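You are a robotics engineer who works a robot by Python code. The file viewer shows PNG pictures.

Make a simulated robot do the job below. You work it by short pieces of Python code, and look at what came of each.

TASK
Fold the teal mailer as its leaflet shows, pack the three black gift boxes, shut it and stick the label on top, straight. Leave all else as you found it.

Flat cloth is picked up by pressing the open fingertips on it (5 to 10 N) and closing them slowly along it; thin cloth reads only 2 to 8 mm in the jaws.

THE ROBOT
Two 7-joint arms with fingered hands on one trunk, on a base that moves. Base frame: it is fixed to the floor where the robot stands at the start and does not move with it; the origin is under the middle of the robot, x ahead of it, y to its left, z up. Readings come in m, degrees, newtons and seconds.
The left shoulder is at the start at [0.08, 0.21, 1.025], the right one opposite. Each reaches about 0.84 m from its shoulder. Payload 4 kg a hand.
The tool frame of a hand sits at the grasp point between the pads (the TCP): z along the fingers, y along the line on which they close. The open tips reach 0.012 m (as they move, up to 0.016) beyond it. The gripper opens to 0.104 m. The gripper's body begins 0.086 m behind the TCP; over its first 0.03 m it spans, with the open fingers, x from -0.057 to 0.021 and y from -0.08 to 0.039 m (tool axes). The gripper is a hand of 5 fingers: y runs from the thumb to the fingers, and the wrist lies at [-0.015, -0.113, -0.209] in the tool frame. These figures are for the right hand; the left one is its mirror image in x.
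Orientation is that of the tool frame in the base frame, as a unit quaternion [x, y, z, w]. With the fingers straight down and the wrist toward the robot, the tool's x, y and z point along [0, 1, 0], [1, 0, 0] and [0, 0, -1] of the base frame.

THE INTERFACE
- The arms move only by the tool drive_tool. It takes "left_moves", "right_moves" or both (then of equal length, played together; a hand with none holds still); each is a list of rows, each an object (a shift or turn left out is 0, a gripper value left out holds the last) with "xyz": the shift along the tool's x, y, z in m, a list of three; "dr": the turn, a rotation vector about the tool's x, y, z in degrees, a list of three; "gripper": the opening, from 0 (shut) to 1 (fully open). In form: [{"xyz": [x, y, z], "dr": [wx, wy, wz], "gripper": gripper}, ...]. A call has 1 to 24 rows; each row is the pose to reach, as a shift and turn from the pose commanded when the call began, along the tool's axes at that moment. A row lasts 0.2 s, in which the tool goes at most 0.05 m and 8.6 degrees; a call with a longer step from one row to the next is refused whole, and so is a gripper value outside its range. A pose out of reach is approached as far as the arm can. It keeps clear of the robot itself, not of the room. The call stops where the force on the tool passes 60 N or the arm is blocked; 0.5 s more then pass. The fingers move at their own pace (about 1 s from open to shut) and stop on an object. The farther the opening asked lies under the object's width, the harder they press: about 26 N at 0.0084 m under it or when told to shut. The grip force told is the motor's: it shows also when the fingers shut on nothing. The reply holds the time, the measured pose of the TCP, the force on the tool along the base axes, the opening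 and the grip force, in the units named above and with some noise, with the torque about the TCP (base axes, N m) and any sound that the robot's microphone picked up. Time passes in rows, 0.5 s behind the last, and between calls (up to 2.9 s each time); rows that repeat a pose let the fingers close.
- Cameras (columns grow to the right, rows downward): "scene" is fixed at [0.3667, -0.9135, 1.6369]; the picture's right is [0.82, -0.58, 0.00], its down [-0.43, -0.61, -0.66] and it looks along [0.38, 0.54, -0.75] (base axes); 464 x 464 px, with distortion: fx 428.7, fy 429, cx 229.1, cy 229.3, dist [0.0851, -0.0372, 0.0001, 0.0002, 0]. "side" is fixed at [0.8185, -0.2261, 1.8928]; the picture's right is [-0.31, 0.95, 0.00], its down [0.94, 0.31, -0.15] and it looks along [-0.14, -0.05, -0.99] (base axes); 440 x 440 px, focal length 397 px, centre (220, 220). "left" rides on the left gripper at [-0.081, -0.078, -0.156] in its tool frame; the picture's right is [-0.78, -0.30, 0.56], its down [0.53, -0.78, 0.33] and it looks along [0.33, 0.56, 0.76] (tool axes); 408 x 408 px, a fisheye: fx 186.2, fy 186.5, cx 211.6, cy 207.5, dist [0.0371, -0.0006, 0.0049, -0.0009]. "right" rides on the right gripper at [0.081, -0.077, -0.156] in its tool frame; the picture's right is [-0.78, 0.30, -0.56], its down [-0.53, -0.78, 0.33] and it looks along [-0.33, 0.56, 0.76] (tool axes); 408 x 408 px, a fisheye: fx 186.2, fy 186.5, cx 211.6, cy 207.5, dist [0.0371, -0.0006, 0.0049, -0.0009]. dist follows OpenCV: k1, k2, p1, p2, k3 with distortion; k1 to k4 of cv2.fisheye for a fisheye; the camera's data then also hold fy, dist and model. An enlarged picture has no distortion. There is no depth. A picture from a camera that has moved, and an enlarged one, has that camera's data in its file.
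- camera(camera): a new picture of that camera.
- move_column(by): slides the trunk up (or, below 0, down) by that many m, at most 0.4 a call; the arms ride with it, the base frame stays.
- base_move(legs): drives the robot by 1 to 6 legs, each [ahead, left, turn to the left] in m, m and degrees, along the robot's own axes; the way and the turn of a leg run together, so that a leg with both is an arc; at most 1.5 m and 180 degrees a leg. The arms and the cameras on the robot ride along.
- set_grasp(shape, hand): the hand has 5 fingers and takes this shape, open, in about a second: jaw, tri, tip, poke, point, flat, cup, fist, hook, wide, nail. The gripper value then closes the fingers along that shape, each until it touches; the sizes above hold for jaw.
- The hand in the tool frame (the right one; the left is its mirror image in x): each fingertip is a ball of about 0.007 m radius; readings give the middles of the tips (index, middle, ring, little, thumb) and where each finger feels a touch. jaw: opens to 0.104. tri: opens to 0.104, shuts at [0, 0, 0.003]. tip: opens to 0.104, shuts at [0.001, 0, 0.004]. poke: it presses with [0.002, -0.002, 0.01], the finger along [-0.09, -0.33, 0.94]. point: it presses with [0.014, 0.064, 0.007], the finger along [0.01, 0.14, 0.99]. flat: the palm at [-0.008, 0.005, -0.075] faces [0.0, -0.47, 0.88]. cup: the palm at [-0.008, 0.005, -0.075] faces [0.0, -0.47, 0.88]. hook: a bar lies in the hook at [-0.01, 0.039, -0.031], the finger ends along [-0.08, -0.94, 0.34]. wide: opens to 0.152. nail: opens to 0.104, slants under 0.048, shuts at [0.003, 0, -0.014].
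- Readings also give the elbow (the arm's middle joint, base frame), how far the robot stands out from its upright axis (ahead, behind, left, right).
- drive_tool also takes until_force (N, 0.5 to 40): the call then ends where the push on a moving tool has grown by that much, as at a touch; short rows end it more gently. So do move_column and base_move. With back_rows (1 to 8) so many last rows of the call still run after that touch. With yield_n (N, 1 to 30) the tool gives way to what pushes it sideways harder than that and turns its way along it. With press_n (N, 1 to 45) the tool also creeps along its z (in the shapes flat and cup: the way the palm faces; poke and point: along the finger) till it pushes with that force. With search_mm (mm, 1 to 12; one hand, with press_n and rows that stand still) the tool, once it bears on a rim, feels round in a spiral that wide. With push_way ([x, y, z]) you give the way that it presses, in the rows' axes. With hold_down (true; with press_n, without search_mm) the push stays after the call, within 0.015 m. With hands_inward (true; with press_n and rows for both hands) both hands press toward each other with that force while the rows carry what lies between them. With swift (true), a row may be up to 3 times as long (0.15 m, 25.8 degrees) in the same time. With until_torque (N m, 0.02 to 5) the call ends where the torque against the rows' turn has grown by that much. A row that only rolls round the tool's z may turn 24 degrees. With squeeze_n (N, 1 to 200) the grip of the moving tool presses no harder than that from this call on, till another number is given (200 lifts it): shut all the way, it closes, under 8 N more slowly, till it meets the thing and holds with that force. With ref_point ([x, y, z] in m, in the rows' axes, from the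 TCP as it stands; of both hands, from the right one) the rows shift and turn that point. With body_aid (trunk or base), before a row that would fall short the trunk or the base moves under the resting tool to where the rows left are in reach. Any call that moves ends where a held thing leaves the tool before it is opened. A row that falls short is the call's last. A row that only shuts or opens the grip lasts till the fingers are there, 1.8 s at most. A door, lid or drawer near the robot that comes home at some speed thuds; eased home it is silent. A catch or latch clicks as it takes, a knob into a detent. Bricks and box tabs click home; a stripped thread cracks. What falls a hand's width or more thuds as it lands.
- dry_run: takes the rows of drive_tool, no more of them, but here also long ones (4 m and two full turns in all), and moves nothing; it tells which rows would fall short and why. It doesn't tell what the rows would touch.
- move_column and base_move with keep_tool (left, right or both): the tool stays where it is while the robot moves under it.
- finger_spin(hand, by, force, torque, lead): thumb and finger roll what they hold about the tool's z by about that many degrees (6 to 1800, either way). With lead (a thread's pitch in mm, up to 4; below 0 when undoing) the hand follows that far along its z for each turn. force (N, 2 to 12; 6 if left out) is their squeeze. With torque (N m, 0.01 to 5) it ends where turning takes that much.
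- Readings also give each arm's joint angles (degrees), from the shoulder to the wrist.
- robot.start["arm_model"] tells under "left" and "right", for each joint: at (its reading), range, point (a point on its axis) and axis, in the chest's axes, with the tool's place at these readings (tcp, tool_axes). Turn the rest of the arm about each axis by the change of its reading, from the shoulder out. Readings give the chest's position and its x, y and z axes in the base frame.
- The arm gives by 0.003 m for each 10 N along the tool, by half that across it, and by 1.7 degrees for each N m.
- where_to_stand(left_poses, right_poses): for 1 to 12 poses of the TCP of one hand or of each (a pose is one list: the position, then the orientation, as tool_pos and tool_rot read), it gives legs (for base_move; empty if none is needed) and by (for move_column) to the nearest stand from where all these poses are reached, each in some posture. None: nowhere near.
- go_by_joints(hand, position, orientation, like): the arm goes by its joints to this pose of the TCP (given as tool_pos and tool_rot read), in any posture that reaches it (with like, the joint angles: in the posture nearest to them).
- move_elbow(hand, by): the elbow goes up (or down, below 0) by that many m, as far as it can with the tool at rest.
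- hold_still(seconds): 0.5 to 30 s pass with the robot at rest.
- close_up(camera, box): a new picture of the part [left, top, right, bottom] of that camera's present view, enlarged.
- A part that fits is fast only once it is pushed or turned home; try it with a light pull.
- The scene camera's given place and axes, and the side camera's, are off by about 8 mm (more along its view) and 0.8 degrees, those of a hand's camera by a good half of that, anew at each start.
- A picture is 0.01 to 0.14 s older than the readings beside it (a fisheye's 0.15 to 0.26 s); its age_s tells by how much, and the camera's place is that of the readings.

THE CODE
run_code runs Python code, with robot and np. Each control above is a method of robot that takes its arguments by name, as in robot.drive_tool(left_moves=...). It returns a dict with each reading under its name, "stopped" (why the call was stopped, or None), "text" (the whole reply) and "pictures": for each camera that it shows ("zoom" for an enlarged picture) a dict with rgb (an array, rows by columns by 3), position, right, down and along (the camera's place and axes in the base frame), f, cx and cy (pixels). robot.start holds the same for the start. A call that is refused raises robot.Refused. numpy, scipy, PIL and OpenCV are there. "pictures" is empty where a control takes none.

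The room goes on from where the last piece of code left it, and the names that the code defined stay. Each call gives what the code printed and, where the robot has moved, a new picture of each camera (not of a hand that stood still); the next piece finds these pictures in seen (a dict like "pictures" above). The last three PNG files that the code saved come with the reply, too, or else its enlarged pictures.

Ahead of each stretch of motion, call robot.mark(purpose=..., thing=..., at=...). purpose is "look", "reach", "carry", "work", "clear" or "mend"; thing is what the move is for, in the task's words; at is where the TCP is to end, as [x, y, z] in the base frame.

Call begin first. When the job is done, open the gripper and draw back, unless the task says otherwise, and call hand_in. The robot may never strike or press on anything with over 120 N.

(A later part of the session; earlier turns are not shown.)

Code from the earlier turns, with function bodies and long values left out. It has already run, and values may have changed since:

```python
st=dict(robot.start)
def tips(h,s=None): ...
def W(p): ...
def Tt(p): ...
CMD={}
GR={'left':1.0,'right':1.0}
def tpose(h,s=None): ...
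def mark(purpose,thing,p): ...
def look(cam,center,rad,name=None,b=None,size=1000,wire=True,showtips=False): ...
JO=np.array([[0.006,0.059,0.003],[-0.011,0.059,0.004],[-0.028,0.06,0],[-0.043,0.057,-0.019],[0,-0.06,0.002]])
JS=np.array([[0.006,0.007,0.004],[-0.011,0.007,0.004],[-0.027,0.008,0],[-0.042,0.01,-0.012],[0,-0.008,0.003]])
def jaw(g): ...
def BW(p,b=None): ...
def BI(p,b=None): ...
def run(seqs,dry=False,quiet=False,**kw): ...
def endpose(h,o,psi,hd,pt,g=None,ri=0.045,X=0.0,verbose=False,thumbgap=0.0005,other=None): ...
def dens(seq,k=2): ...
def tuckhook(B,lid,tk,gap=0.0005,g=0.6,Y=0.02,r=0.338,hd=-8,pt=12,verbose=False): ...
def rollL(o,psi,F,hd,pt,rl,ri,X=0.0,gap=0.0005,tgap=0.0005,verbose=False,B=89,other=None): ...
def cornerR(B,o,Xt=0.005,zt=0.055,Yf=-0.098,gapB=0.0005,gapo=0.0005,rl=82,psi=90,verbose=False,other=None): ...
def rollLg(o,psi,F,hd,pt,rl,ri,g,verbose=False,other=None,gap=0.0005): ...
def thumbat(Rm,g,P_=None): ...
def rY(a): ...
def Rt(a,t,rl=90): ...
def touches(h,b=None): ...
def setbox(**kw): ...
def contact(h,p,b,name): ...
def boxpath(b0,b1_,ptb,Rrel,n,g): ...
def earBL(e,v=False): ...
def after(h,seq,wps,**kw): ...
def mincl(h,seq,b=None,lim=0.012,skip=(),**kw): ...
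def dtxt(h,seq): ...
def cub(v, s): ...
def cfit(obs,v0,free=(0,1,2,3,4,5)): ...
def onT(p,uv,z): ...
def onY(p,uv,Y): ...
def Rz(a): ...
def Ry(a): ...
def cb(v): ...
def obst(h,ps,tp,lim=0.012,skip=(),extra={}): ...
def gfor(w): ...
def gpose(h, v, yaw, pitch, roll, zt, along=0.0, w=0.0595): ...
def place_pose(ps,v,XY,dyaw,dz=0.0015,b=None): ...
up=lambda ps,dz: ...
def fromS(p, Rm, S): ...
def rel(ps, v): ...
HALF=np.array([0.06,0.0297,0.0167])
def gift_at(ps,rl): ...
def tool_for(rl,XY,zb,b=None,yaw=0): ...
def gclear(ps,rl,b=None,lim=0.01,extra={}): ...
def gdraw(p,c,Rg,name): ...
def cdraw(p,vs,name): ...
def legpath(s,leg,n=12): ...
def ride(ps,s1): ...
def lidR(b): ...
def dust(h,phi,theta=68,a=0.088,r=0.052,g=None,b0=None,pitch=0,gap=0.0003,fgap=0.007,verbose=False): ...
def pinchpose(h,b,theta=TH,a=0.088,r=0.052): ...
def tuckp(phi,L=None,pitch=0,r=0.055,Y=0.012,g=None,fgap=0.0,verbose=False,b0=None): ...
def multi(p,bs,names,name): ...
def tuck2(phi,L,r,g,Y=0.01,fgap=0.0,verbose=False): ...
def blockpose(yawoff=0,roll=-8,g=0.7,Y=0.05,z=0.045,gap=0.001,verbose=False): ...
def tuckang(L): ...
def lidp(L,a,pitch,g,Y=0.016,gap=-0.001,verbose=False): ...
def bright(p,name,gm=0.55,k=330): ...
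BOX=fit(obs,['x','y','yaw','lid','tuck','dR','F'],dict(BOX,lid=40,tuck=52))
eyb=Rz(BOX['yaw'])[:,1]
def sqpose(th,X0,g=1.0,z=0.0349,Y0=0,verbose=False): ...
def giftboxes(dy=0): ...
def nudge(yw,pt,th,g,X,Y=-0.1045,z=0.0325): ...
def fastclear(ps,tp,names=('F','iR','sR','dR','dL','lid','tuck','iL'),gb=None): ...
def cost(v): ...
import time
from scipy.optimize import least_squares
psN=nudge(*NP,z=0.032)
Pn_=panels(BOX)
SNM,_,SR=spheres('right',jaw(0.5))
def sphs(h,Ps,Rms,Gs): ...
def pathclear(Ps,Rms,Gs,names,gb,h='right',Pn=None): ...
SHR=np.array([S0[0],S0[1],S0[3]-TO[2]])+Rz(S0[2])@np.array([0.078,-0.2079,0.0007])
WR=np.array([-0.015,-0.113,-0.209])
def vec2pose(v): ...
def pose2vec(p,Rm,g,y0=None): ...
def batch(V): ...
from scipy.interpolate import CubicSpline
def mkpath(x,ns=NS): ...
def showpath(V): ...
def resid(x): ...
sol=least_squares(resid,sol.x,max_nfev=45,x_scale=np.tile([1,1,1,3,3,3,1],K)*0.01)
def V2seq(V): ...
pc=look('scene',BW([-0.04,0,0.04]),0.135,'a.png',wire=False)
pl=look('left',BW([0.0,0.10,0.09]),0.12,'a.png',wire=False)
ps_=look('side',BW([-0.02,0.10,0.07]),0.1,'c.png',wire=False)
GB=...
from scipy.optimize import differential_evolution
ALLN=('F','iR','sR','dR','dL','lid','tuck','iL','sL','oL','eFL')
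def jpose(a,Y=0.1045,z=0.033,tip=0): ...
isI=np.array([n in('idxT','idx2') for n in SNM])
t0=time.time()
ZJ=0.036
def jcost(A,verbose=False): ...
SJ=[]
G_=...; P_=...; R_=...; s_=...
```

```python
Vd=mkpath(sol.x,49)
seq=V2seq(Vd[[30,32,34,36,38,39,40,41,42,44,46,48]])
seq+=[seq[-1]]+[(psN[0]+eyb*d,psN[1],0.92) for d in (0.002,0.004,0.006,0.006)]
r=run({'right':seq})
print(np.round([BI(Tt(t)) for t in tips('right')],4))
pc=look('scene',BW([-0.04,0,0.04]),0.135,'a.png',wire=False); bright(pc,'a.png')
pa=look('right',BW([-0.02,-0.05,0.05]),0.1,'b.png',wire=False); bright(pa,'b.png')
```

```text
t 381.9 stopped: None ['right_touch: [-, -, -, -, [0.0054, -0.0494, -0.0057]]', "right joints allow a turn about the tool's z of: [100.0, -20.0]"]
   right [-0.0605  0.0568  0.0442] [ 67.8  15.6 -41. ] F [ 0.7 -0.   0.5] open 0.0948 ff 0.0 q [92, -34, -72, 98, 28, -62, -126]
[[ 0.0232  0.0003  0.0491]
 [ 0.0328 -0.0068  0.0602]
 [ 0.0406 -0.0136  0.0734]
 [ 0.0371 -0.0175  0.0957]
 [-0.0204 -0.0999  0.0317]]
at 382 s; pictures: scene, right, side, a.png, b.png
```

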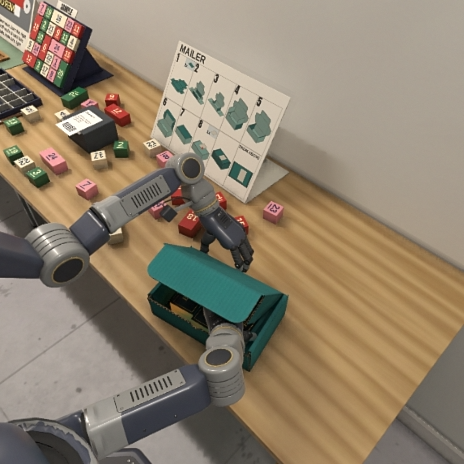

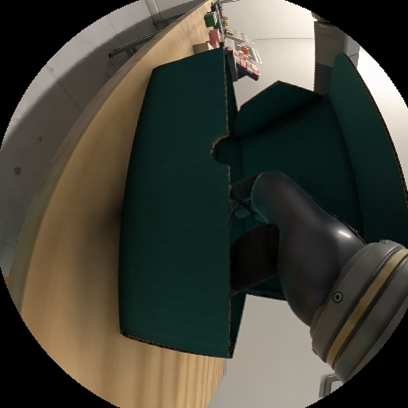

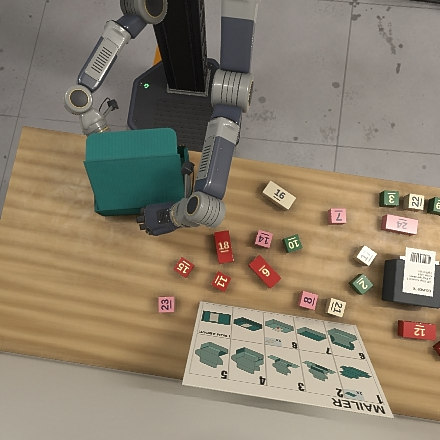

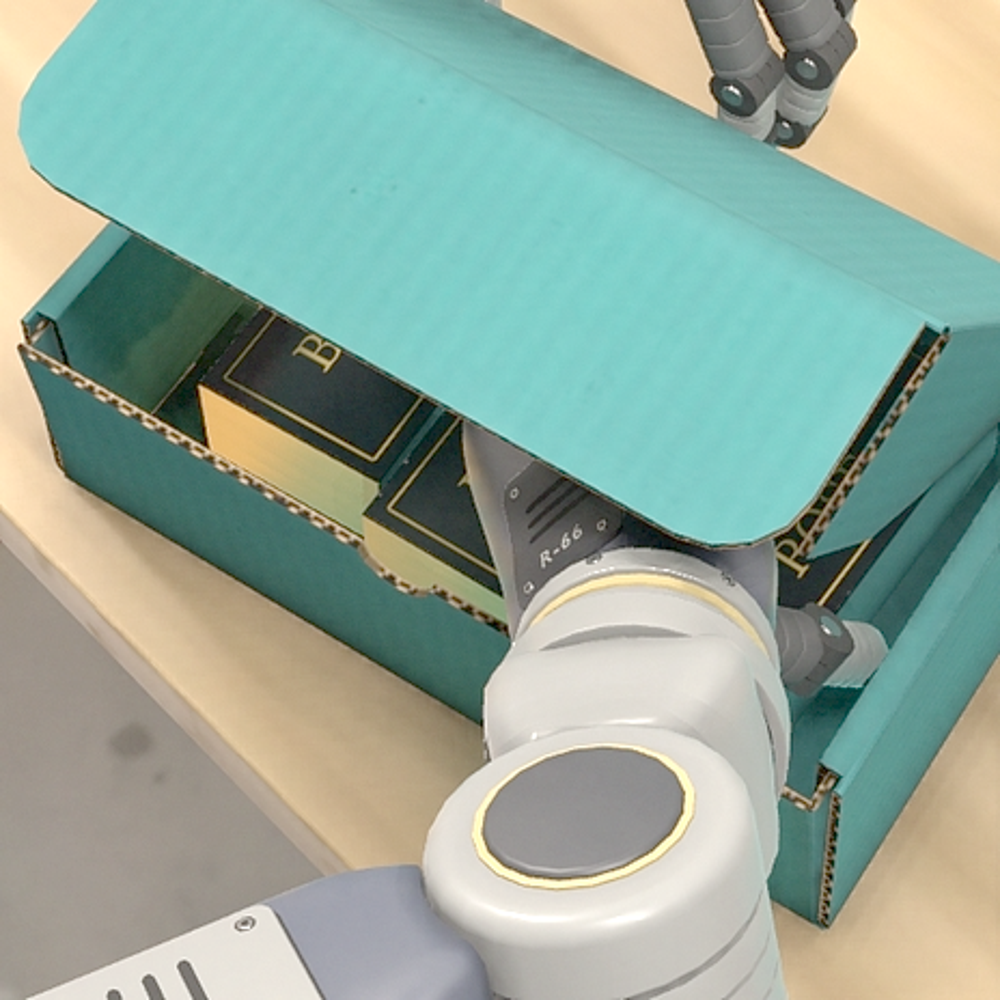

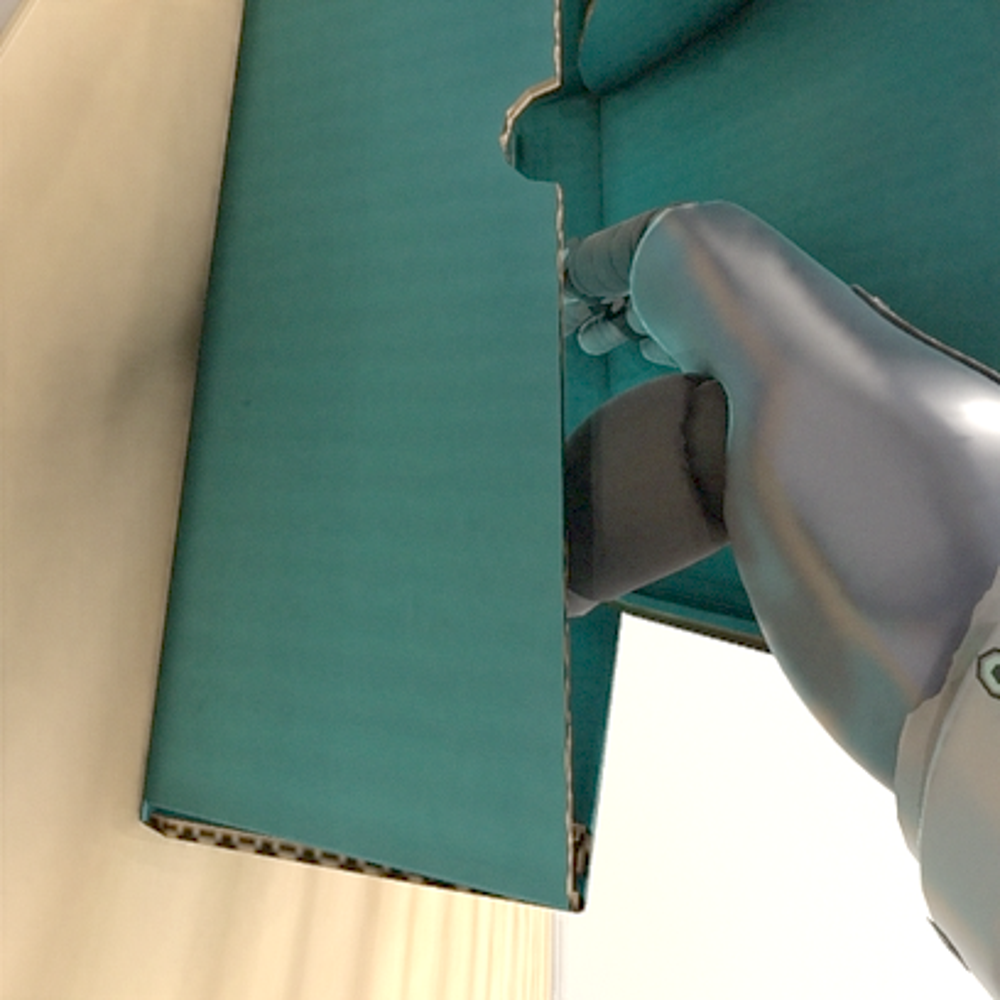

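```python
for n,uv in [('JAS FL',(198,384)),('IRIS FL',(363,513)),('IRIS left back',(441,411)),('ROSE right',(838,612)),('ROSE right back',(905,522))]:
    print(n,np.round(BI(onT(pc,uv,0.035)),4))
pz=look('scene',BW([0.0,-0.09,0.035]),0.05,'a.png',wire=False); bright(pz,'a.png')
print(np.round(Tt(st['right_elbow']),3))
```

```text
JAS FL [-0.0512  0.0936  0.035 ]
IRIS FL [-0.0592  0.0322  0.035 ]
IRIS left back [-0.0223  0.0328  0.035 ]
ROSE right [-0.016  -0.0889  0.035 ]
ROSE right back [ 0.0164 -0.0904  0.035 ]
[-0.498  0.055  0.183]
at 382 s; pictures: a.png
```

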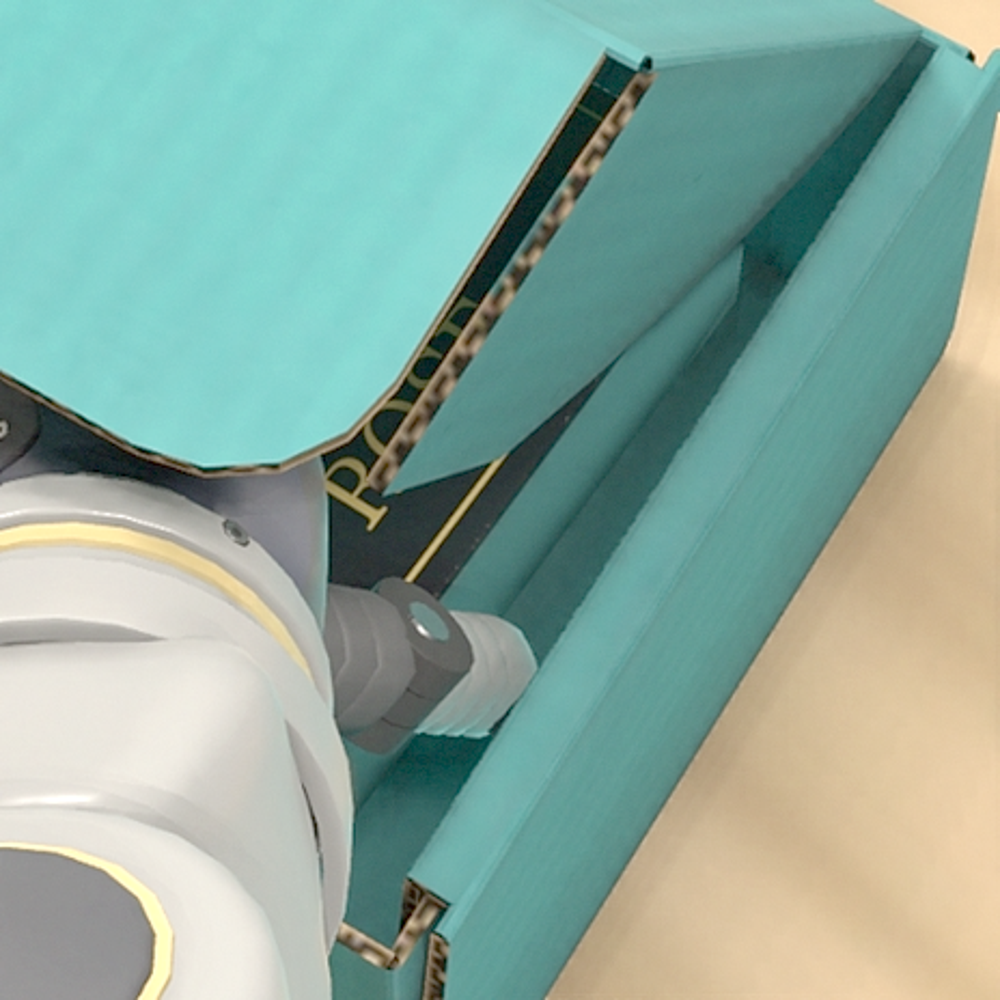

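```python
GB=[('ROSE',BW([0.009,-0.0603,0.0182]),BOX['yaw']-2.6,HALF),('IRIS',BW([0.0,0.003,0.0182]),BOX['yaw']+0.8,HALF),('JAS',BW([0.0095,0.0645,0.0182]),BOX['yaw']+0.5,HALF),('table',np.array([0.113,0.86,-0.0125]),0,np.array([0.307,1.138,0.0125]))]
ZJ=0.0355; YJ=0.1045
def jcost(A,verbose=False):
    a=A.T if A.ndim==2 else A[None]; Ps,Rms,Gs=jpose(a,Y=YJ,z=ZJ); c=np.zeros(len(a))
    for dy in (0,-0.006):
        o=pathclear(Ps+eyb*dy,Rms,Gs,ALLN,GB)
        for k_,d in o.items():
            d=d.copy()
            if k_=='JAS': d[:,isI]+=0.005-dy; d+=0.003
            if k_ in('iL','sL'): d[:,isI]+=0.002
            c+=(np.maximum(0,0.005-d.min(1))**2)*1e6
            if verbose and d.min()<0.008: print(dy,k_,SNM[d[0].argmin()],round(d.min()*1000,1),end='; ')
    c+=((a[:,4]+0.005)/0.02)**2+((a[:,0]-55)/60)**2+((a[:,2]+45)/60)**2+((a[:,1]-15)/60)**2
    return c if A.ndim==2 else c[0]
SJ=[]
for yr in ((15,35),(35,48),(48,62)):
    s_=differential_evolution(jcost,[yr,(-10,60),(-60,0),(0.5,1),(-0.045,0.0)],vectorized=True,updating='deferred',maxiter=50,popsize=16,seed=0,polish=False); SJ.append(s_.x)
    print(np.round(s_.x,3),round(s_.fun,2)); jcost(s_.x,True); P_,R_,G_=jpose(s_.x,Y=YJ,z=ZJ); print('\n  wrist',np.round(BI(P_[0]+R_[0]@WR),3),'thumb',np.round(BI(P_[0]+R_[0]@jaw(G_[0])[4]),3))
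```

```text
[ 34.869  14.522 -12.393   1.     -0.04 ] 97.71
0 F idx1 4.6; 0 iL idx1 1.6; 0 sL idx1 2.8; 0 oL idx2 7.4; 0 eFL idx2 4.6; 0 JAS midT -1.2; 0 table thbT 5.1; -0.006 F idx1 4.6; -0.006 iL idx1 7.6; -0.006 JAS midT -1.2; -0.006 table thbT 4.2; 
  wrist [-0.228 -0.009  0.198] thumb [-0.128  0.029  0.009]
[ 47.998  14.058 -21.647   1.     -0.031] 38.93
0 F idx1 4.5; 0 dL rng2 4.1; 0 iL idx1 2.0; 0 sL idx1 4.2; 0 oL idx2 7.2; 0 eFL idx2 4.4; 0 JAS midT 1.5; 0 table thbT 4.3; -0.006 F idx1 4.5; -0.006 dL mid1 5.5; -0.006 JAS midT 1.5; -0.006 table thbT 4.3; 
  wrist [-0.208 -0.03   0.196] thumb [-0.097  0.008  0.012]
[ 52.49   13.773 -21.909   1.     -0.033] 31.54
0 F thbT 4.3; 0 dL rng2 3.2; 0 iL idx1 3.6; 0 sL idx1 5.6; 0 oL idx2 7.8; 0 eFL idx2 5.0; 0 JAS midT 1.6; 0 table thbT 4.9; -0.006 F thbT 4.3; -0.006 dL mid1 6.2; -0.006 JAS midT 1.5; -0.006 table thbT 4.9; 
  wrist [-0.198 -0.042  0.196] thumb [-0.091  0.003  0.012]
at 382 s; pictures: none, as the robot has not moved
```

```python
aJ=SJ[2]; P_,R_,G_=jpose(aJ,Y=YJ,z=ZJ); psJ=(P_[0],R_[0]); vJ=np.r_[BI(P_[0]),aJ[:3]/100,aJ[3]/10]
def optpath(va,vb,x0,marg,ns=31,nfev=30,ws=0.24,wl=1.2,wc=4,names=None):
    K_=len(x0); names=names or [k for k in marg if k in Pn_]; gb=[g for g in GB if g[0] in marg]
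    def mk(x,n=ns): return CubicSpline(np.linspace(0,1,K_+2),np.vstack([va,x.reshape(K_,7),vb]),bc_type='natural')(np.linspace(0,1,n))
    def res(x):
        V=mk(x); Ps,Rms,Gs=batch(V); o=pathclear(Ps,Rms,Gs,names,gb); r=[]
        for k_,d in o.items():
            pen=np.maximum(0,marg[k_]-d); r.append(30*np.sqrt((pen**2).sum(1)+1e-12))
        wr=Ps+Rms@WR; r.append(10*np.maximum(0,ws-np.linalg.norm(wr-SHR,axis=1)))
        dV=np.diff(V,axis=0)*np.array([1,1,1,0.5,0.5,0.5,1]); r.append(wl*dV.ravel()); r.append(wc*np.diff(dV,axis=0).ravel())
        r.append(30*np.maximum(0,V[:,6]-0.1)); r.append(30*np.maximum(0,0.01-V[:,6]))
        return np.concatenate(r)
    s=least_squares(res,np.array(x0,float).ravel(),max_nfev=nfev,x_scale=np.tile([1,1,1,3,3,3,1],K_)*0.01); print('cost',(s.fun**2).sum())
    return (lambda n: mk(s.x,n)), s.x.reshape(K_,7)
NAMES=('F','iR','sR','oR','dR','dL','lid','tuck','iL','sL','eFL')
vA=pose2vec(*CMD['right'],GR['right'],[55,15,-41]); print(np.round(vA,3),np.round(vJ,3))
MJ={'F':0.005,'iR':0.004,'sR':0.005,'dR':0.004,'dL':0.0035,'lid':0.005,'tuck':0.004,'iL':0.004,'sL':0.005,'eFL':0.005,'ROSE':0.0005,'IRIS':0.005,'JAS':0.0015,'table':0.005}
x0=[[0.0,-0.055,0.068,0.6,0.12,-0.55,0.085],[-0.03,-0.04,0.09,0.6,0.15,-0.62,0.08],[-0.07,-0.02,0.10,0.55,0.2,-0.55,0.085],[-0.075,0.02,0.08,0.52,0.18,-0.38,0.095],[-0.066,0.045,0.05,0.52,0.15,-0.27,0.1]]
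t0=time.time(); fJ,xJ=optpath(vA,vJ,x0,MJ); print(time.time()-t0); showpath(fJ(19))
print(dtxt('right',V2seq(fJ(19)[1:])))
```

```text
[ 0.001 -0.05   0.044  0.551  0.156 -0.41   0.092] [-0.06   0.053  0.027  0.525  0.138 -0.219  0.1  ]
cost 0.03729896386601718
27.08189630508423
0 [ 0.001 -0.05   0.044] [ 55  16 -41] 0.92 ws 0.368 {'F': ('thb1', 4), 'tuck': ('wrist', 6), 'ROSE': ('thb2', 1), 'IRIS': ('idxT', 7)}
1 [ 0.002 -0.047  0.053] [ 57  16 -46] 0.91 ws 0.365 {'F': ('thb1', 5), 'lid': ('litT', 7), 'ROSE': ('thbT', 3)}
2 [ 0.002 -0.044  0.062] [ 59  17 -51] 0.9 ws 0.363 {'F': ('thb1', 6), 'lid': ('litT', 5)}
3 [-0.001 -0.04   0.069] [ 61  18 -56] 0.9 ws 0.360 {'F': ('thb1', 7), 'lid': ('litT', 6)}
4 [-0.006 -0.035  0.076] [ 62  18 -60] 0.92 ws 0.356 {'F': ('thb1', 6), 'tuck': ('palm', 6)}
5 [-0.015 -0.03   0.081] [ 62  19 -64] 0.95 ws 0.349 {'F': ('thb1', 5), 'tuck': ('palm', 4)}
6 [-0.028 -0.023  0.087] [ 62  18 -66] 0.98 ws 0.338 {'F': ('thb1', 5), 'tuck': ('palm', 5)}
7 [-0.045 -0.016  0.092] [ 62  17 -66] 0.99 ws 0.323 {'F': ('thb2', 6), 'tuck': ('palm', 4)}
8 [-0.061 -0.009  0.097] [ 60  16 -64] 0.99 ws 0.306 {'F': ('thb2', 5), 'tuck': ('lit1', 6)}
9 [-0.074 -0.001  0.098] [ 59  15 -61] 0.99 ws 0.294 {'F': ('thbT', 5), 'tuck': ('lit1', 6)}
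10 [-0.08   0.007  0.096] [ 58  14 -57] 0.99 ws 0.289 {'tuck': ('lit1', 6)}
11 [-0.081  0.014  0.09 ] [ 57  14 -53] 0.99 ws 0.290 {'tuck': ('lit1', 7)}
12 [-0.079  0.02   0.082] [ 56  13 -48] 0.99 ws 0.295 {'tuck': ('palm', 4)}
13 [-0.076  0.027  0.073] [ 55  13 -44] 0.99 ws 0.301 {'tuck': ('palm', 6)}
14 [-0.073  0.032  0.064] [ 55  13 -39] 1.0 ws 0.310 {'tuck': ('palm', 7)}
15 [-0.07   0.038  0.055] [ 54  13 -34] 1.0 ws 0.319 {'dL': ('mid1', 6)}
16 [-0.067  0.043  0.045] [ 53  13 -30] 1.0 ws 0.329 {'F': ('idx1', 6), 'dL': ('rng2', 6)}
17 [-0.064  0.048  0.036] [ 53  13 -26] 1.0 ws 0.340 {'F': ('idx1', 5), 'dL': ('rng2', 4), 'iL': ('idx2', 5), 'sL': ('idx1', 6), 'JAS': ('idxT', 3)}
18 [-0.06   0.053  0.027] [ 52  14 -22] 1.0 ws 0.352 {'F': ('thbT', 4), 'dL': ('rng2', 3), 'iL': ('idx2', 2), 'sL': ('idx1', 6), 'eFL': ('idx2', 5), 'JAS': ('midT', -1), 'table': ('thbT', 5)}
every row is in reach
at 382 s; pictures: scene, side
```

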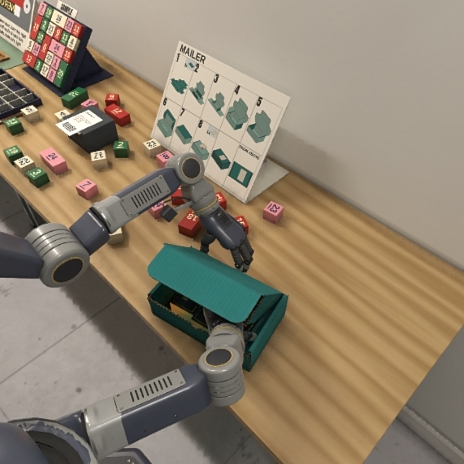

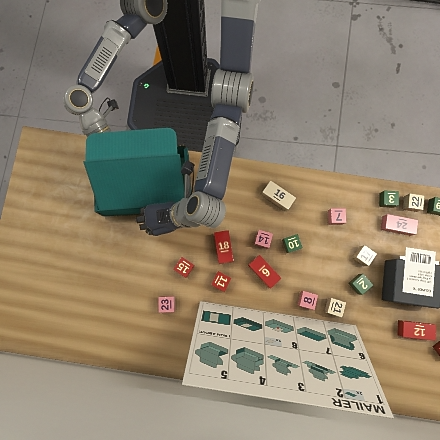

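```python
V=fJ(23)[1:]; V[:,6]=np.clip(np.maximum.accumulate(np.maximum(V[:,6],0.092)),0,0.1); V[V[:,6]>0.0945,6]=0.1; V[V[:,6]<0.0946,6]=0.092
mark('mend','JASMINE gift box that is in the dust flap\'s way',psJ[0])
r=run({'right':V2seq(V)})
print(np.round([BI(Tt(t)) for t in tips('right')],4))
pc=look('scene',BW([-0.04,0,0.04]),0.135,'a.png',wire=False); bright(pc,'a.png')
pa=look('right',BW([-0.04,0.08,0.05]),0.1,'b.png',wire=False); bright(pa,'b.png')
pl=look('left',BW([-0.03,0.10,0.05]),0.08,'c.png',wire=False); bright(pl,'c.png')
```

```text
t 388.9 stopped: None ["right joints allow a turn about the tool's z of: [40.0, -160.0]"]
   right [-0.1426  0.1466  0.0279] [ 64.6  13.7 -21.8] F [-0.2 -0.2 -0.4] open 0.1027 ff 0.2 q [20, -3, -49, 101, 16, -48, -49]
[[-0.0323  0.1062  0.0358]
 [-0.0178  0.0972  0.0415]
 [-0.0072  0.0875  0.0517]
 [-0.0055  0.0783  0.0729]
 [-0.0908  0.0072  0.0138]]
at 389 s; pictures: scene, right, side, a.png, b.png, c.png
```

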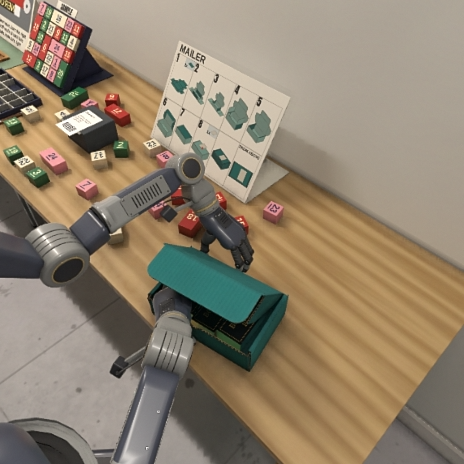

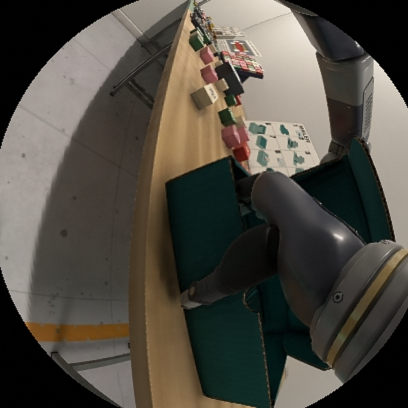

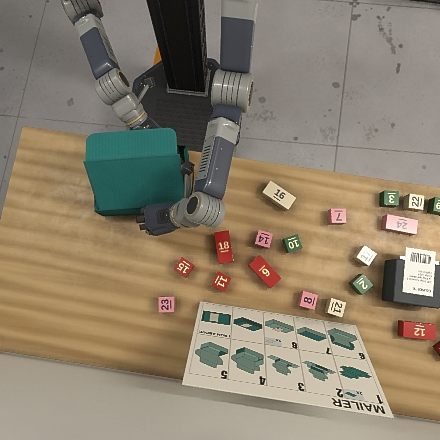

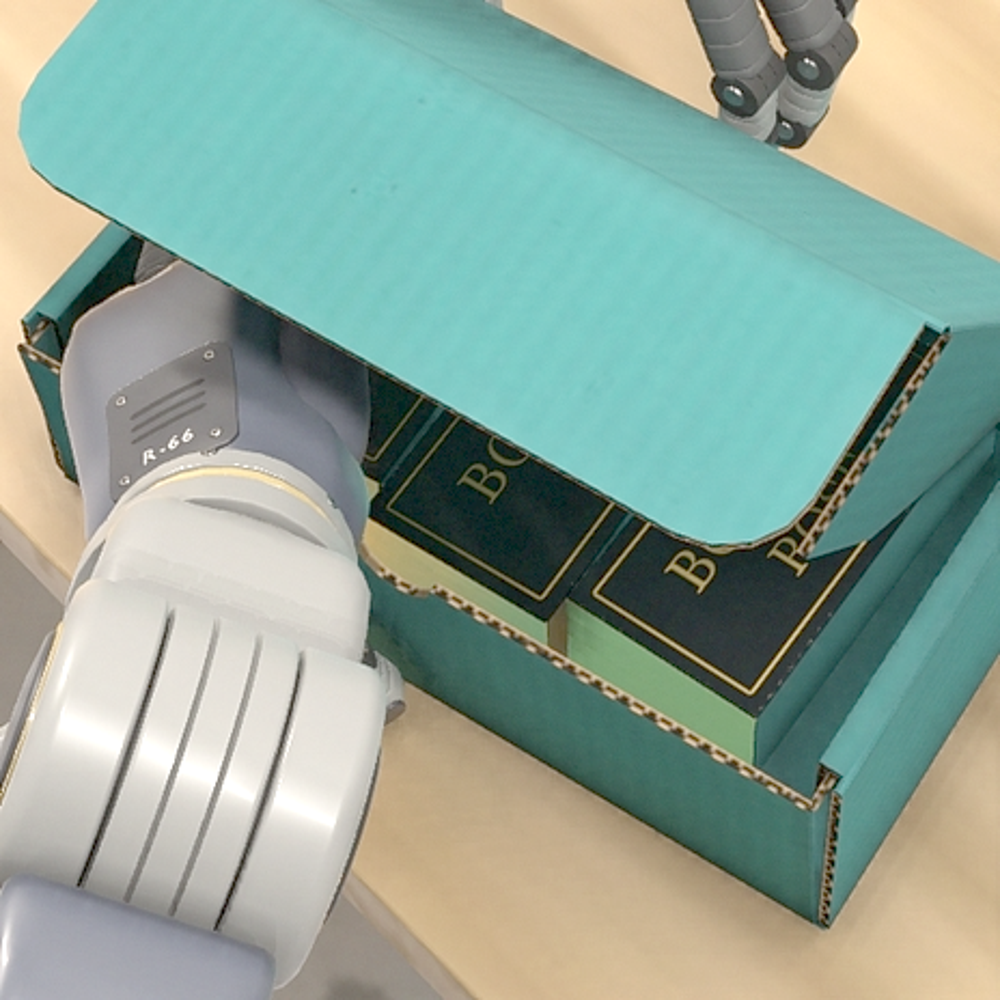

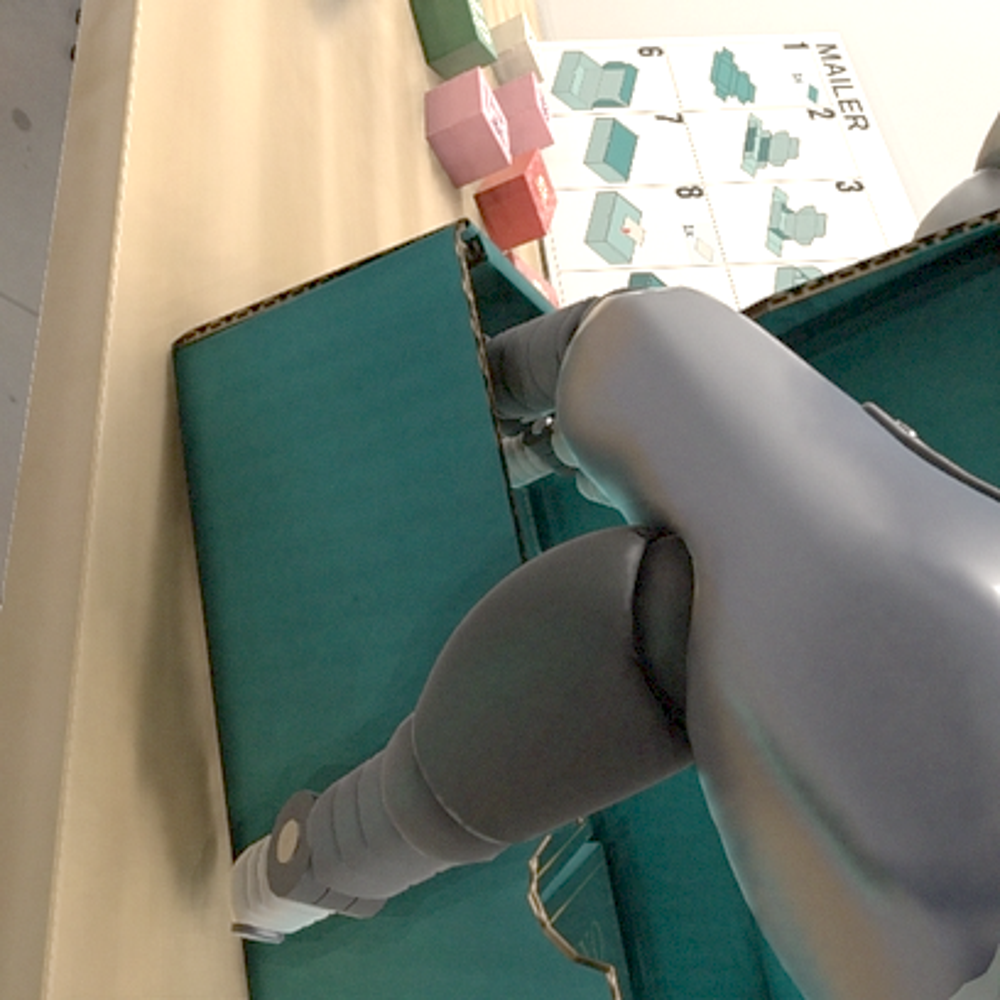

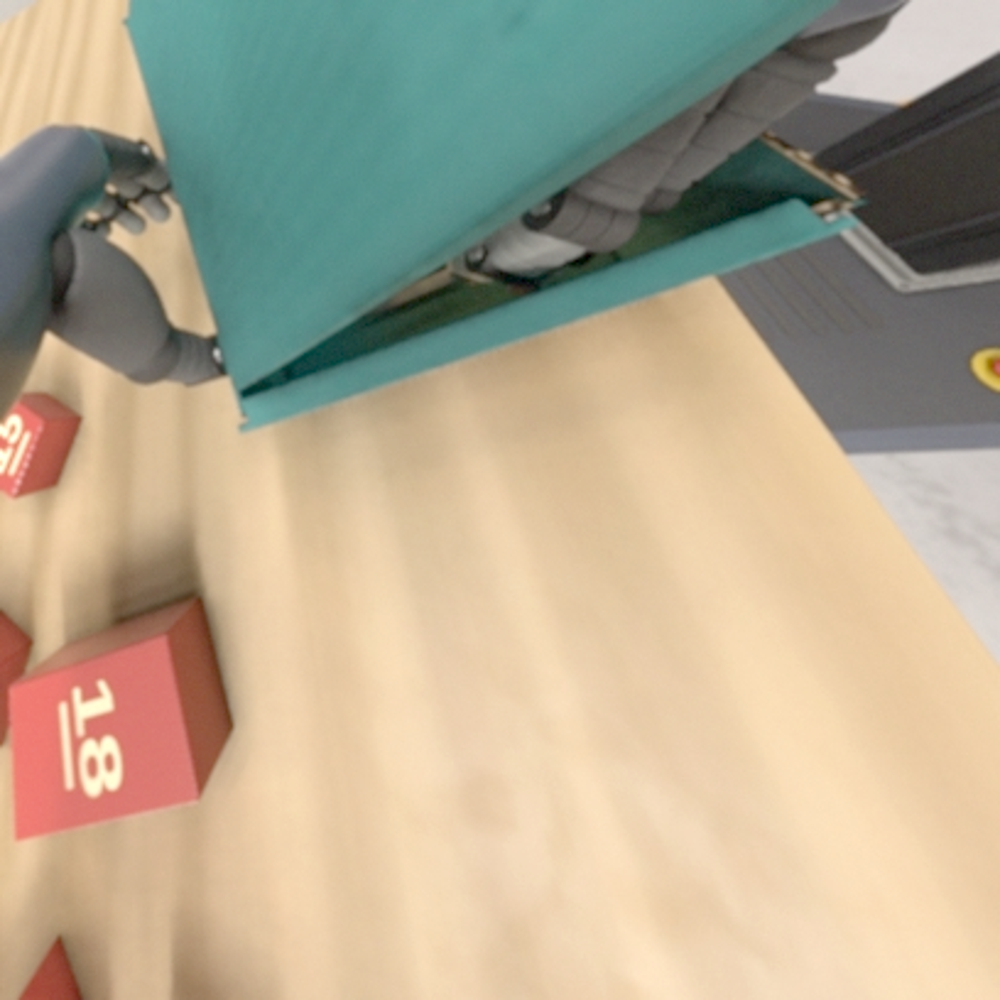

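```python
print('ROSE FR',np.round(BI(onT(pc,(756,715),0.035)),4),'JAS FR',np.round(BI(onT(pc,(379,483),0.035)),4))
p0,Rm0=tpose('right')
r=run({'right':[(p0-eyb*d+np.array([0,0,-0.0005]),Rm0,1.0) for d in (0.003,0.006,0.0085,0.0085)]})
print(np.round([BI(Tt(t)) for t in tips('right')],4))
pc=look('scene',BW([-0.04,0,0.04]),0.135,'a.png',wire=False); bright(pc,'a.png')
```

```text
ROSE FR [-0.0523 -0.0862  0.035 ] JAS FR [-0.0495  0.0339  0.035 ]
t 390.0 stopped: None ['right_touch: [[0.004, 0.0509, 0.0031], [-0.0091, 0.059, 0.0102], -, -, -]', "right joints allow a turn about the tool's z of: [40.0, -170.0]"]
   right [-0.1419  0.138   0.0275] [ 64.5  13.9 -22. ] F [-0.3  1.2  0.4] open 0.1029 ff 0.0 q [21, -4, -48, 102, 18, -48, -53]
[[-0.0335  0.0976  0.0355]
 [-0.0198  0.0889  0.0405]
 [-0.0085  0.0789  0.0516]
 [-0.0069  0.0697  0.0727]
 [-0.0919 -0.0014  0.0133]]
at 390 s; pictures: scene, right, side, a.png
```

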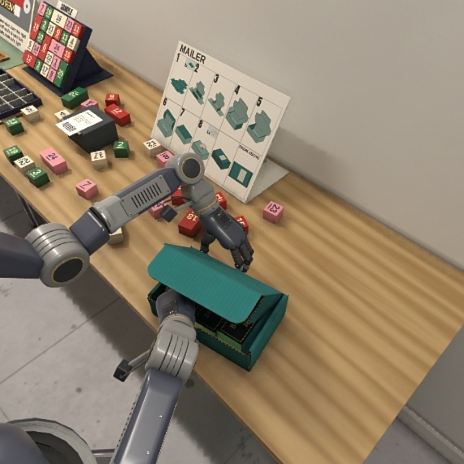

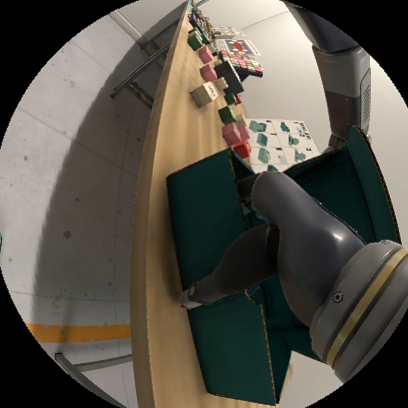

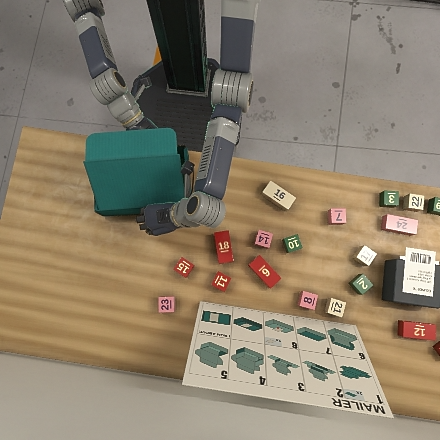

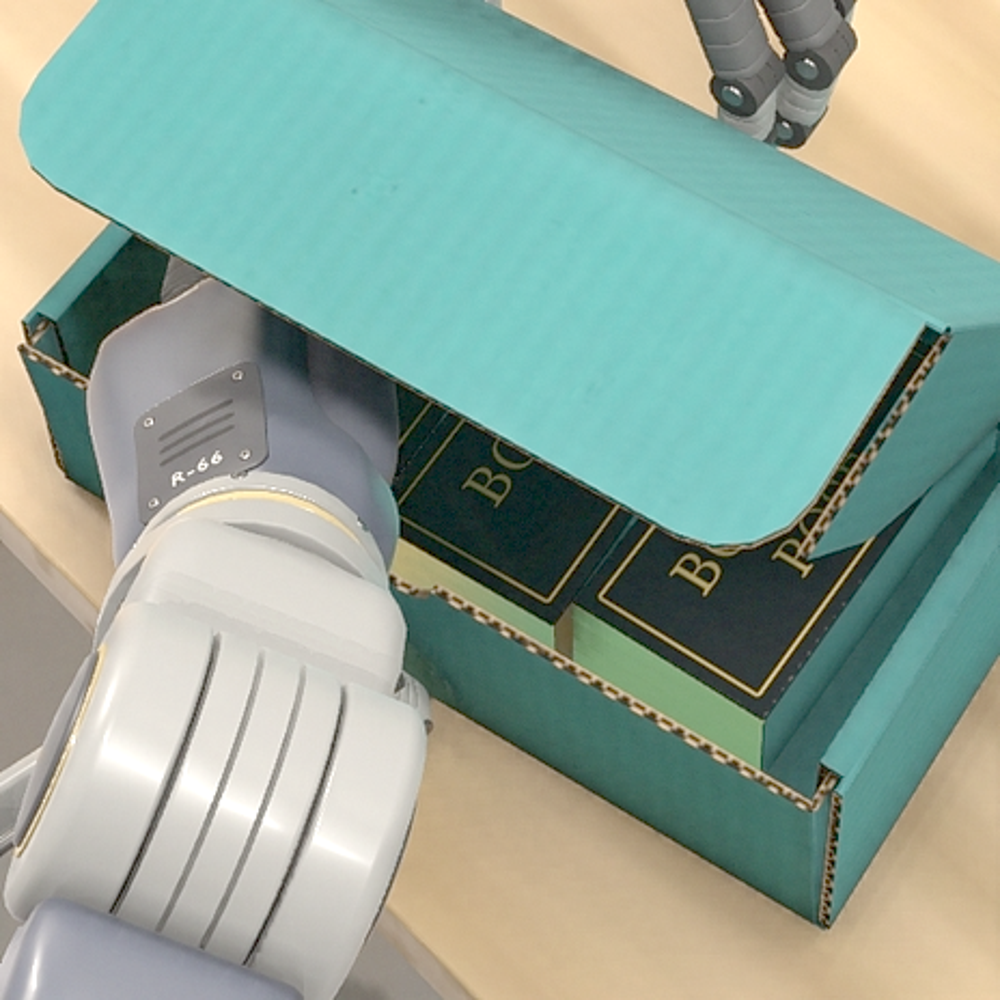

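```python
for n,uv in [('ROSE FR',(764,720)),('ROSE back',(905,525))]: print(n,np.round(BI(onT(pc,uv,0.035)),4))
def demand(L,phi,r):
    Mt=0.17*max(0,phi-52)/53; Ml=0.2*min(1,(L-42)/31)
    N=Mt/r; Ft=(Ml-N*(r+0.149*np.cos(np.radians(phi))))/(0.149*np.sin(np.radians(phi)))
    a=np.radians(L); b=np.radians(L+phi)
    return 'N %.1f Ft %.1f ang %.0f tip X %.3f z %.3f'%(N,Ft,np.degrees(np.arctan2(Ft,max(N,1e-6))),0.0765-0.149*np.sin(a)-0.072*np.sin(b),0.0788+0.149*np.cos(a)+0.072*np.cos(b))
for phi,L,r_,fg in [(50,42,0.055,0.02),(62,47,0.055,0.015),(74,50,0.055,0.01),(88,52,0.055,0.006),(100,54,0.054,0.002),(109,56,0.053,-0.001),(109,62,0.05,-0.001),(106,68,0.042,-0.001),(101,73,0.036,-0.001),(97,77,0.031,-0.001)]:
    print(demand(L,min(phi,105),r_),end=' | '); ps=tuck2(phi,L,r_,0.65,Y=0.004,fgap=fg,verbose=True)
```

```text
ROSE FR [-0.0524 -0.0886  0.035 ]
ROSE back [ 0.0157 -0.0908  0.035 ]
N 0.0 Ft 0.0 ang 0 tip X -0.095 z 0.187 | pitch 5.0 50 42 g 0.65 ('thbT', 'tuck', 0) TCP [-0.037  0.004  0.202] idx a 0.140 {} {}
N 0.6 Ft -0.3 ang -28 tip X -0.101 z 0.157 | pitch 13.4 62 47 g 0.65 ('thbT', 'tuck', 0) TCP [-0.047  0.004  0.182] idx a 0.136 {} {}
N 1.3 Ft -0.5 ang -21 tip X -0.097 z 0.134 | pitch 17.5 74 50 g 0.65 ('thbT', 'tuck', 0) TCP [-0.049  0.004  0.166] idx a 0.127 {} {}
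N 2.1 Ft -0.4 ang -11 tip X -0.087 z 0.115 | pitch 19.7 88 52 g 0.65 ('thbT', 'tuck', 0) TCP [-0.044  0.004  0.15 ] idx a 0.115 {} {}
N 2.9 Ft -0.0 ang -0 tip X -0.076 z 0.102 | pitch 17.0 100 54 g 0.65 ('thbT', 'tuck', 0) TCP [-0.036  0.004  0.136] idx a 0.098 {'idxT:lid': 2, 'midT:lid': 2, 'rngT:lid': 5} {}
N 3.2 Ft 0.3 ang 5 tip X -0.070 z 0.094 | pitch 13.9 109 56 g 0.65 ('thbT', 'tuck', 0) TCP [-0.029  0.004  0.125] idx a 0.084 {'idx2:lid': 5, 'idxT:lid': -1, 'mid2:lid': 6, 'midT:lid': -1, 'rngT:lid': 2} {}
N 3.4 Ft 0.6 ang 10 tip X -0.071 z 0.079 | pitch 17.1 109 62 g 0.65 ('thbT', 'tuck', 0) TCP [-0.032  0.004  0.115] idx a 0.082 {'idx2:lid': 5, 'idxT:lid': 0, 'mid2:lid': 6, 'midT:lid': -1, 'rngT:lid': 3} {}
N 4.0 Ft 1.1 ang 15 tip X -0.070 z 0.063 | pitch 16.4 106 68 g 0.65 ('thbT', 'tuck', 0) TCP [-0.035  0.004  0.108] idx a 0.080 {'idx2:lid': 5, 'idxT:lid': 0, 'mid2:lid': 6, 'midT:lid': -1, 'rngT:lid': 3} {}
N 4.4 Ft 1.1 ang 15 tip X -0.074 z 0.051 | pitch 16.6 101 73 g 0.65 ('thbT', 'tuck', 0) TCP [-0.039  0.004  0.102] idx a 0.081 {'thbT:F': 5, 'idx2:lid': 5, 'idxT:lid': 0, 'mid2:lid': 6, 'midT:lid': -1, 'rngT:lid': 3} {}
N 4.7 Ft 0.9 ang 12 tip X -0.076 z 0.041 | pitch 16.4 97 77 g 0.65 ('thbT', 'tuck', 0) TCP [-0.041  0.004  0.096] idx a 0.081 {'thb2:F': 3, 'thbT:F': -1, 'idx2:lid': 5, 'idxT:lid': 0, 'mid2:lid': 6, 'midT:lid': -1, 'rngT:lid': 3} {}
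at 390 s; pictures: none, as the robot has not moved
```

```python
GB=[('ROSE',BW([0.009,-0.0609,0.0182]),BOX['yaw']-1.9,HALF),('IRIS',BW([0.0,0.001,0.0182]),BOX['yaw']+0.8,HALF),('JAS',BW([0.0095,0.0625,0.0182]),BOX['yaw']+1.5,HALF),GB[3]]
psS=tuck2(46,42,0.055,0.65,Y=0.0,fgap=0.02)
vA=pose2vec(*CMD['right'],GR['right'],[52,14,-22]); vS=pose2vec(*psS); print(np.round(vA,3),np.round(vS,3))
MX={'F':0.005,'dL':0.004,'dR':0.006,'lid':0.006,'tuck':0.006,'iL':0.004,'sL':0.005,'eFL':0.005,'IRIS':0.005,'JAS':0.0005,'table':0.005}
x0=[[-0.072,0.035,0.06,0.52,0.14,-0.35,0.1],[-0.10,0.02,0.085,0.5,0.15,-0.42,0.09],[-0.15,0.01,0.11,0.45,0.1,-0.35,0.06],[-0.165,0.01,0.16,0.35,0.0,-0.2,0.04],[-0.14,0.01,0.21,0.2,0.0,-0.1,0.04],[-0.09,0.005,0.22,0.08,0.0,-0.03,0.055]]
t0=time.time(); fX,xX=optpath(vA,vS,x0,MX,ns=36,nfev=30,ws=0.245); print(time.time()-t0); showpath(fX(23))
print(dtxt('right',V2seq(fX(23)[1:])))
```

```text
[-0.059  0.047  0.027  0.519  0.137 -0.218  0.1  ] [-0.036 -0.     0.204 -0.     0.017  0.     0.065]
cost 0.017301761677743423
20.015215158462524
0 [-0.059  0.047  0.027] [ 52  14 -22] 1.0 ws 0.351 {'F': ('thbT', 4), 'dL': ('mid1', 5), 'JAS': ('midT', -2), 'table': ('thbT', 5)}
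1 [-0.067  0.043  0.036] [ 51  14 -25] 1.0 ws 0.337 {'F': ('idx1', 5), 'JAS': ('idxT', 2)}
2 [-0.075  0.04   0.045] [ 50  14 -27] 1.0 ws 0.323 {'F': ('idx1', 5)}
3 [-0.084  0.036  0.054] [ 49  14 -30] 1.0 ws 0.310 {'F': ('idx2', 6)}
4 [-0.092  0.033  0.064] [ 48  14 -32] 0.99 ws 0.297 {'F': ('idx2', 6)}
5 [-0.101  0.03   0.074] [ 46  13 -33] 0.97 ws 0.284 {'F': ('idx2', 5), 'tuck': ('palm', 6)}
6 [-0.111  0.028  0.084] [ 45  12 -34] 0.93 ws 0.273 {'F': ('idxT', 4)}
7 [-0.12   0.027  0.092] [ 43  11 -34] 0.87 ws 0.263 {}
8 [-0.13   0.027  0.1  ] [ 41   9 -34] 0.79 ws 0.255 {'tuck': ('lit1', 6)}
9 [-0.139  0.027  0.109] [ 39   7 -33] 0.69 ws 0.250 {'tuck': ('lit2', 7)}
10 [-0.147  0.029  0.119] [ 36   4 -31] 0.6 ws 0.247 {'tuck': ('lit2', 7)}
11 [-0.152  0.031  0.131] [ 33   2 -29] 0.51 ws 0.245 {'tuck': ('rng1', 7)}
12 [-0.155  0.031  0.145] [ 30   1 -27] 0.44 ws 0.245 {'tuck': ('rng2', 6)}
13 [-0.155  0.031  0.159] [ 27  -1 -24] 0.4 ws 0.245 {'tuck': ('rng2', 6)}
14 [-0.151  0.028  0.174] [ 24  -1 -21] 0.38 ws 0.245 {'tuck': ('mid2', 7)}
15 [-0.144  0.024  0.188] [ 22  -1 -18] 0.38 ws 0.247 {'tuck': ('mid2', 7)}
16 [-0.133  0.019  0.198] [ 19  -1 -15] 0.39 ws 0.251 {'tuck': ('midT', 7)}
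17 [-0.121  0.015  0.205] [ 16  -1 -12] 0.43 ws 0.258 {'tuck': ('idxT', 7)}
18 [-0.106  0.011  0.209] [12 -1 -9] 0.47 ws 0.267 {}
19 [-0.089  0.008  0.21 ] [ 9  0 -7] 0.51 ws 0.278 {}
20 [-0.072  0.005  0.209] [ 6  0 -4] 0.56 ws 0.290 {}
21 [-0.054  0.002  0.207] [ 3  1 -2] 0.6 ws 0.302 {}
22 [-0.036 -0.     0.204] [0 2 0] 0.65 ws 0.315 {'tuck': ('thbT', 6)}
every row is in reach
at 390 s; pictures: scene, side
```

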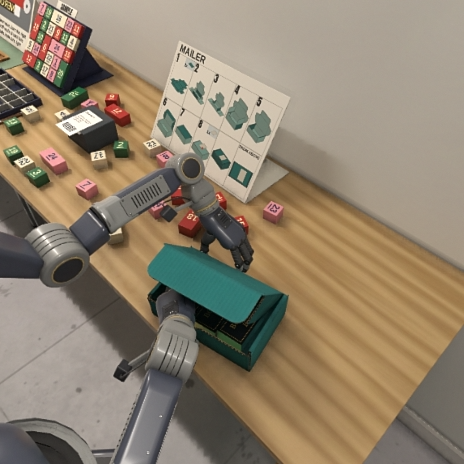

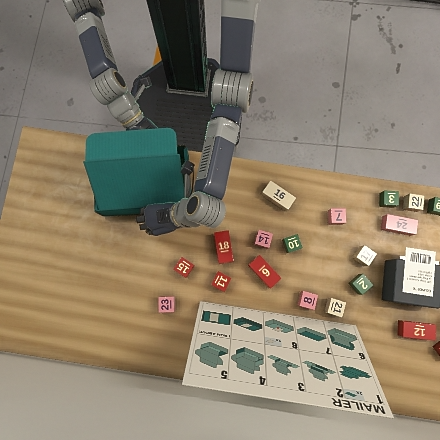

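```python
V=fX(23).copy(); V[1:,6]=V[:-1,6]; V[V[:,6]>0.0985,6]=0.1; V[-1,6]=0.065
seq=V2seq(V[1:])
mark('reach','tuck flap of the mailer\'s lid',psS[0])
r=run({'right':seq})
pc=look('scene',BW([-0.02,0,0.09]),0.16,'a.png',wire=True)
pa=look('right',BW([-0.03,0.0,0.1]),0.2,'b.png',wire=True)
```

```text
t 395.7 stopped: None ["right joints allow a turn about the tool's z of: [90.0, -30.0]"]
   right [-0.1082  0.096   0.2044] [12.7  1.9  0. ] F [-0.   1.7  0.4] open 0.0665 ff 0.0 q [99, -56, -113, 110, -46, -84, -21]
at 396 s; pictures: scene, right, side, a.png, b.png
```

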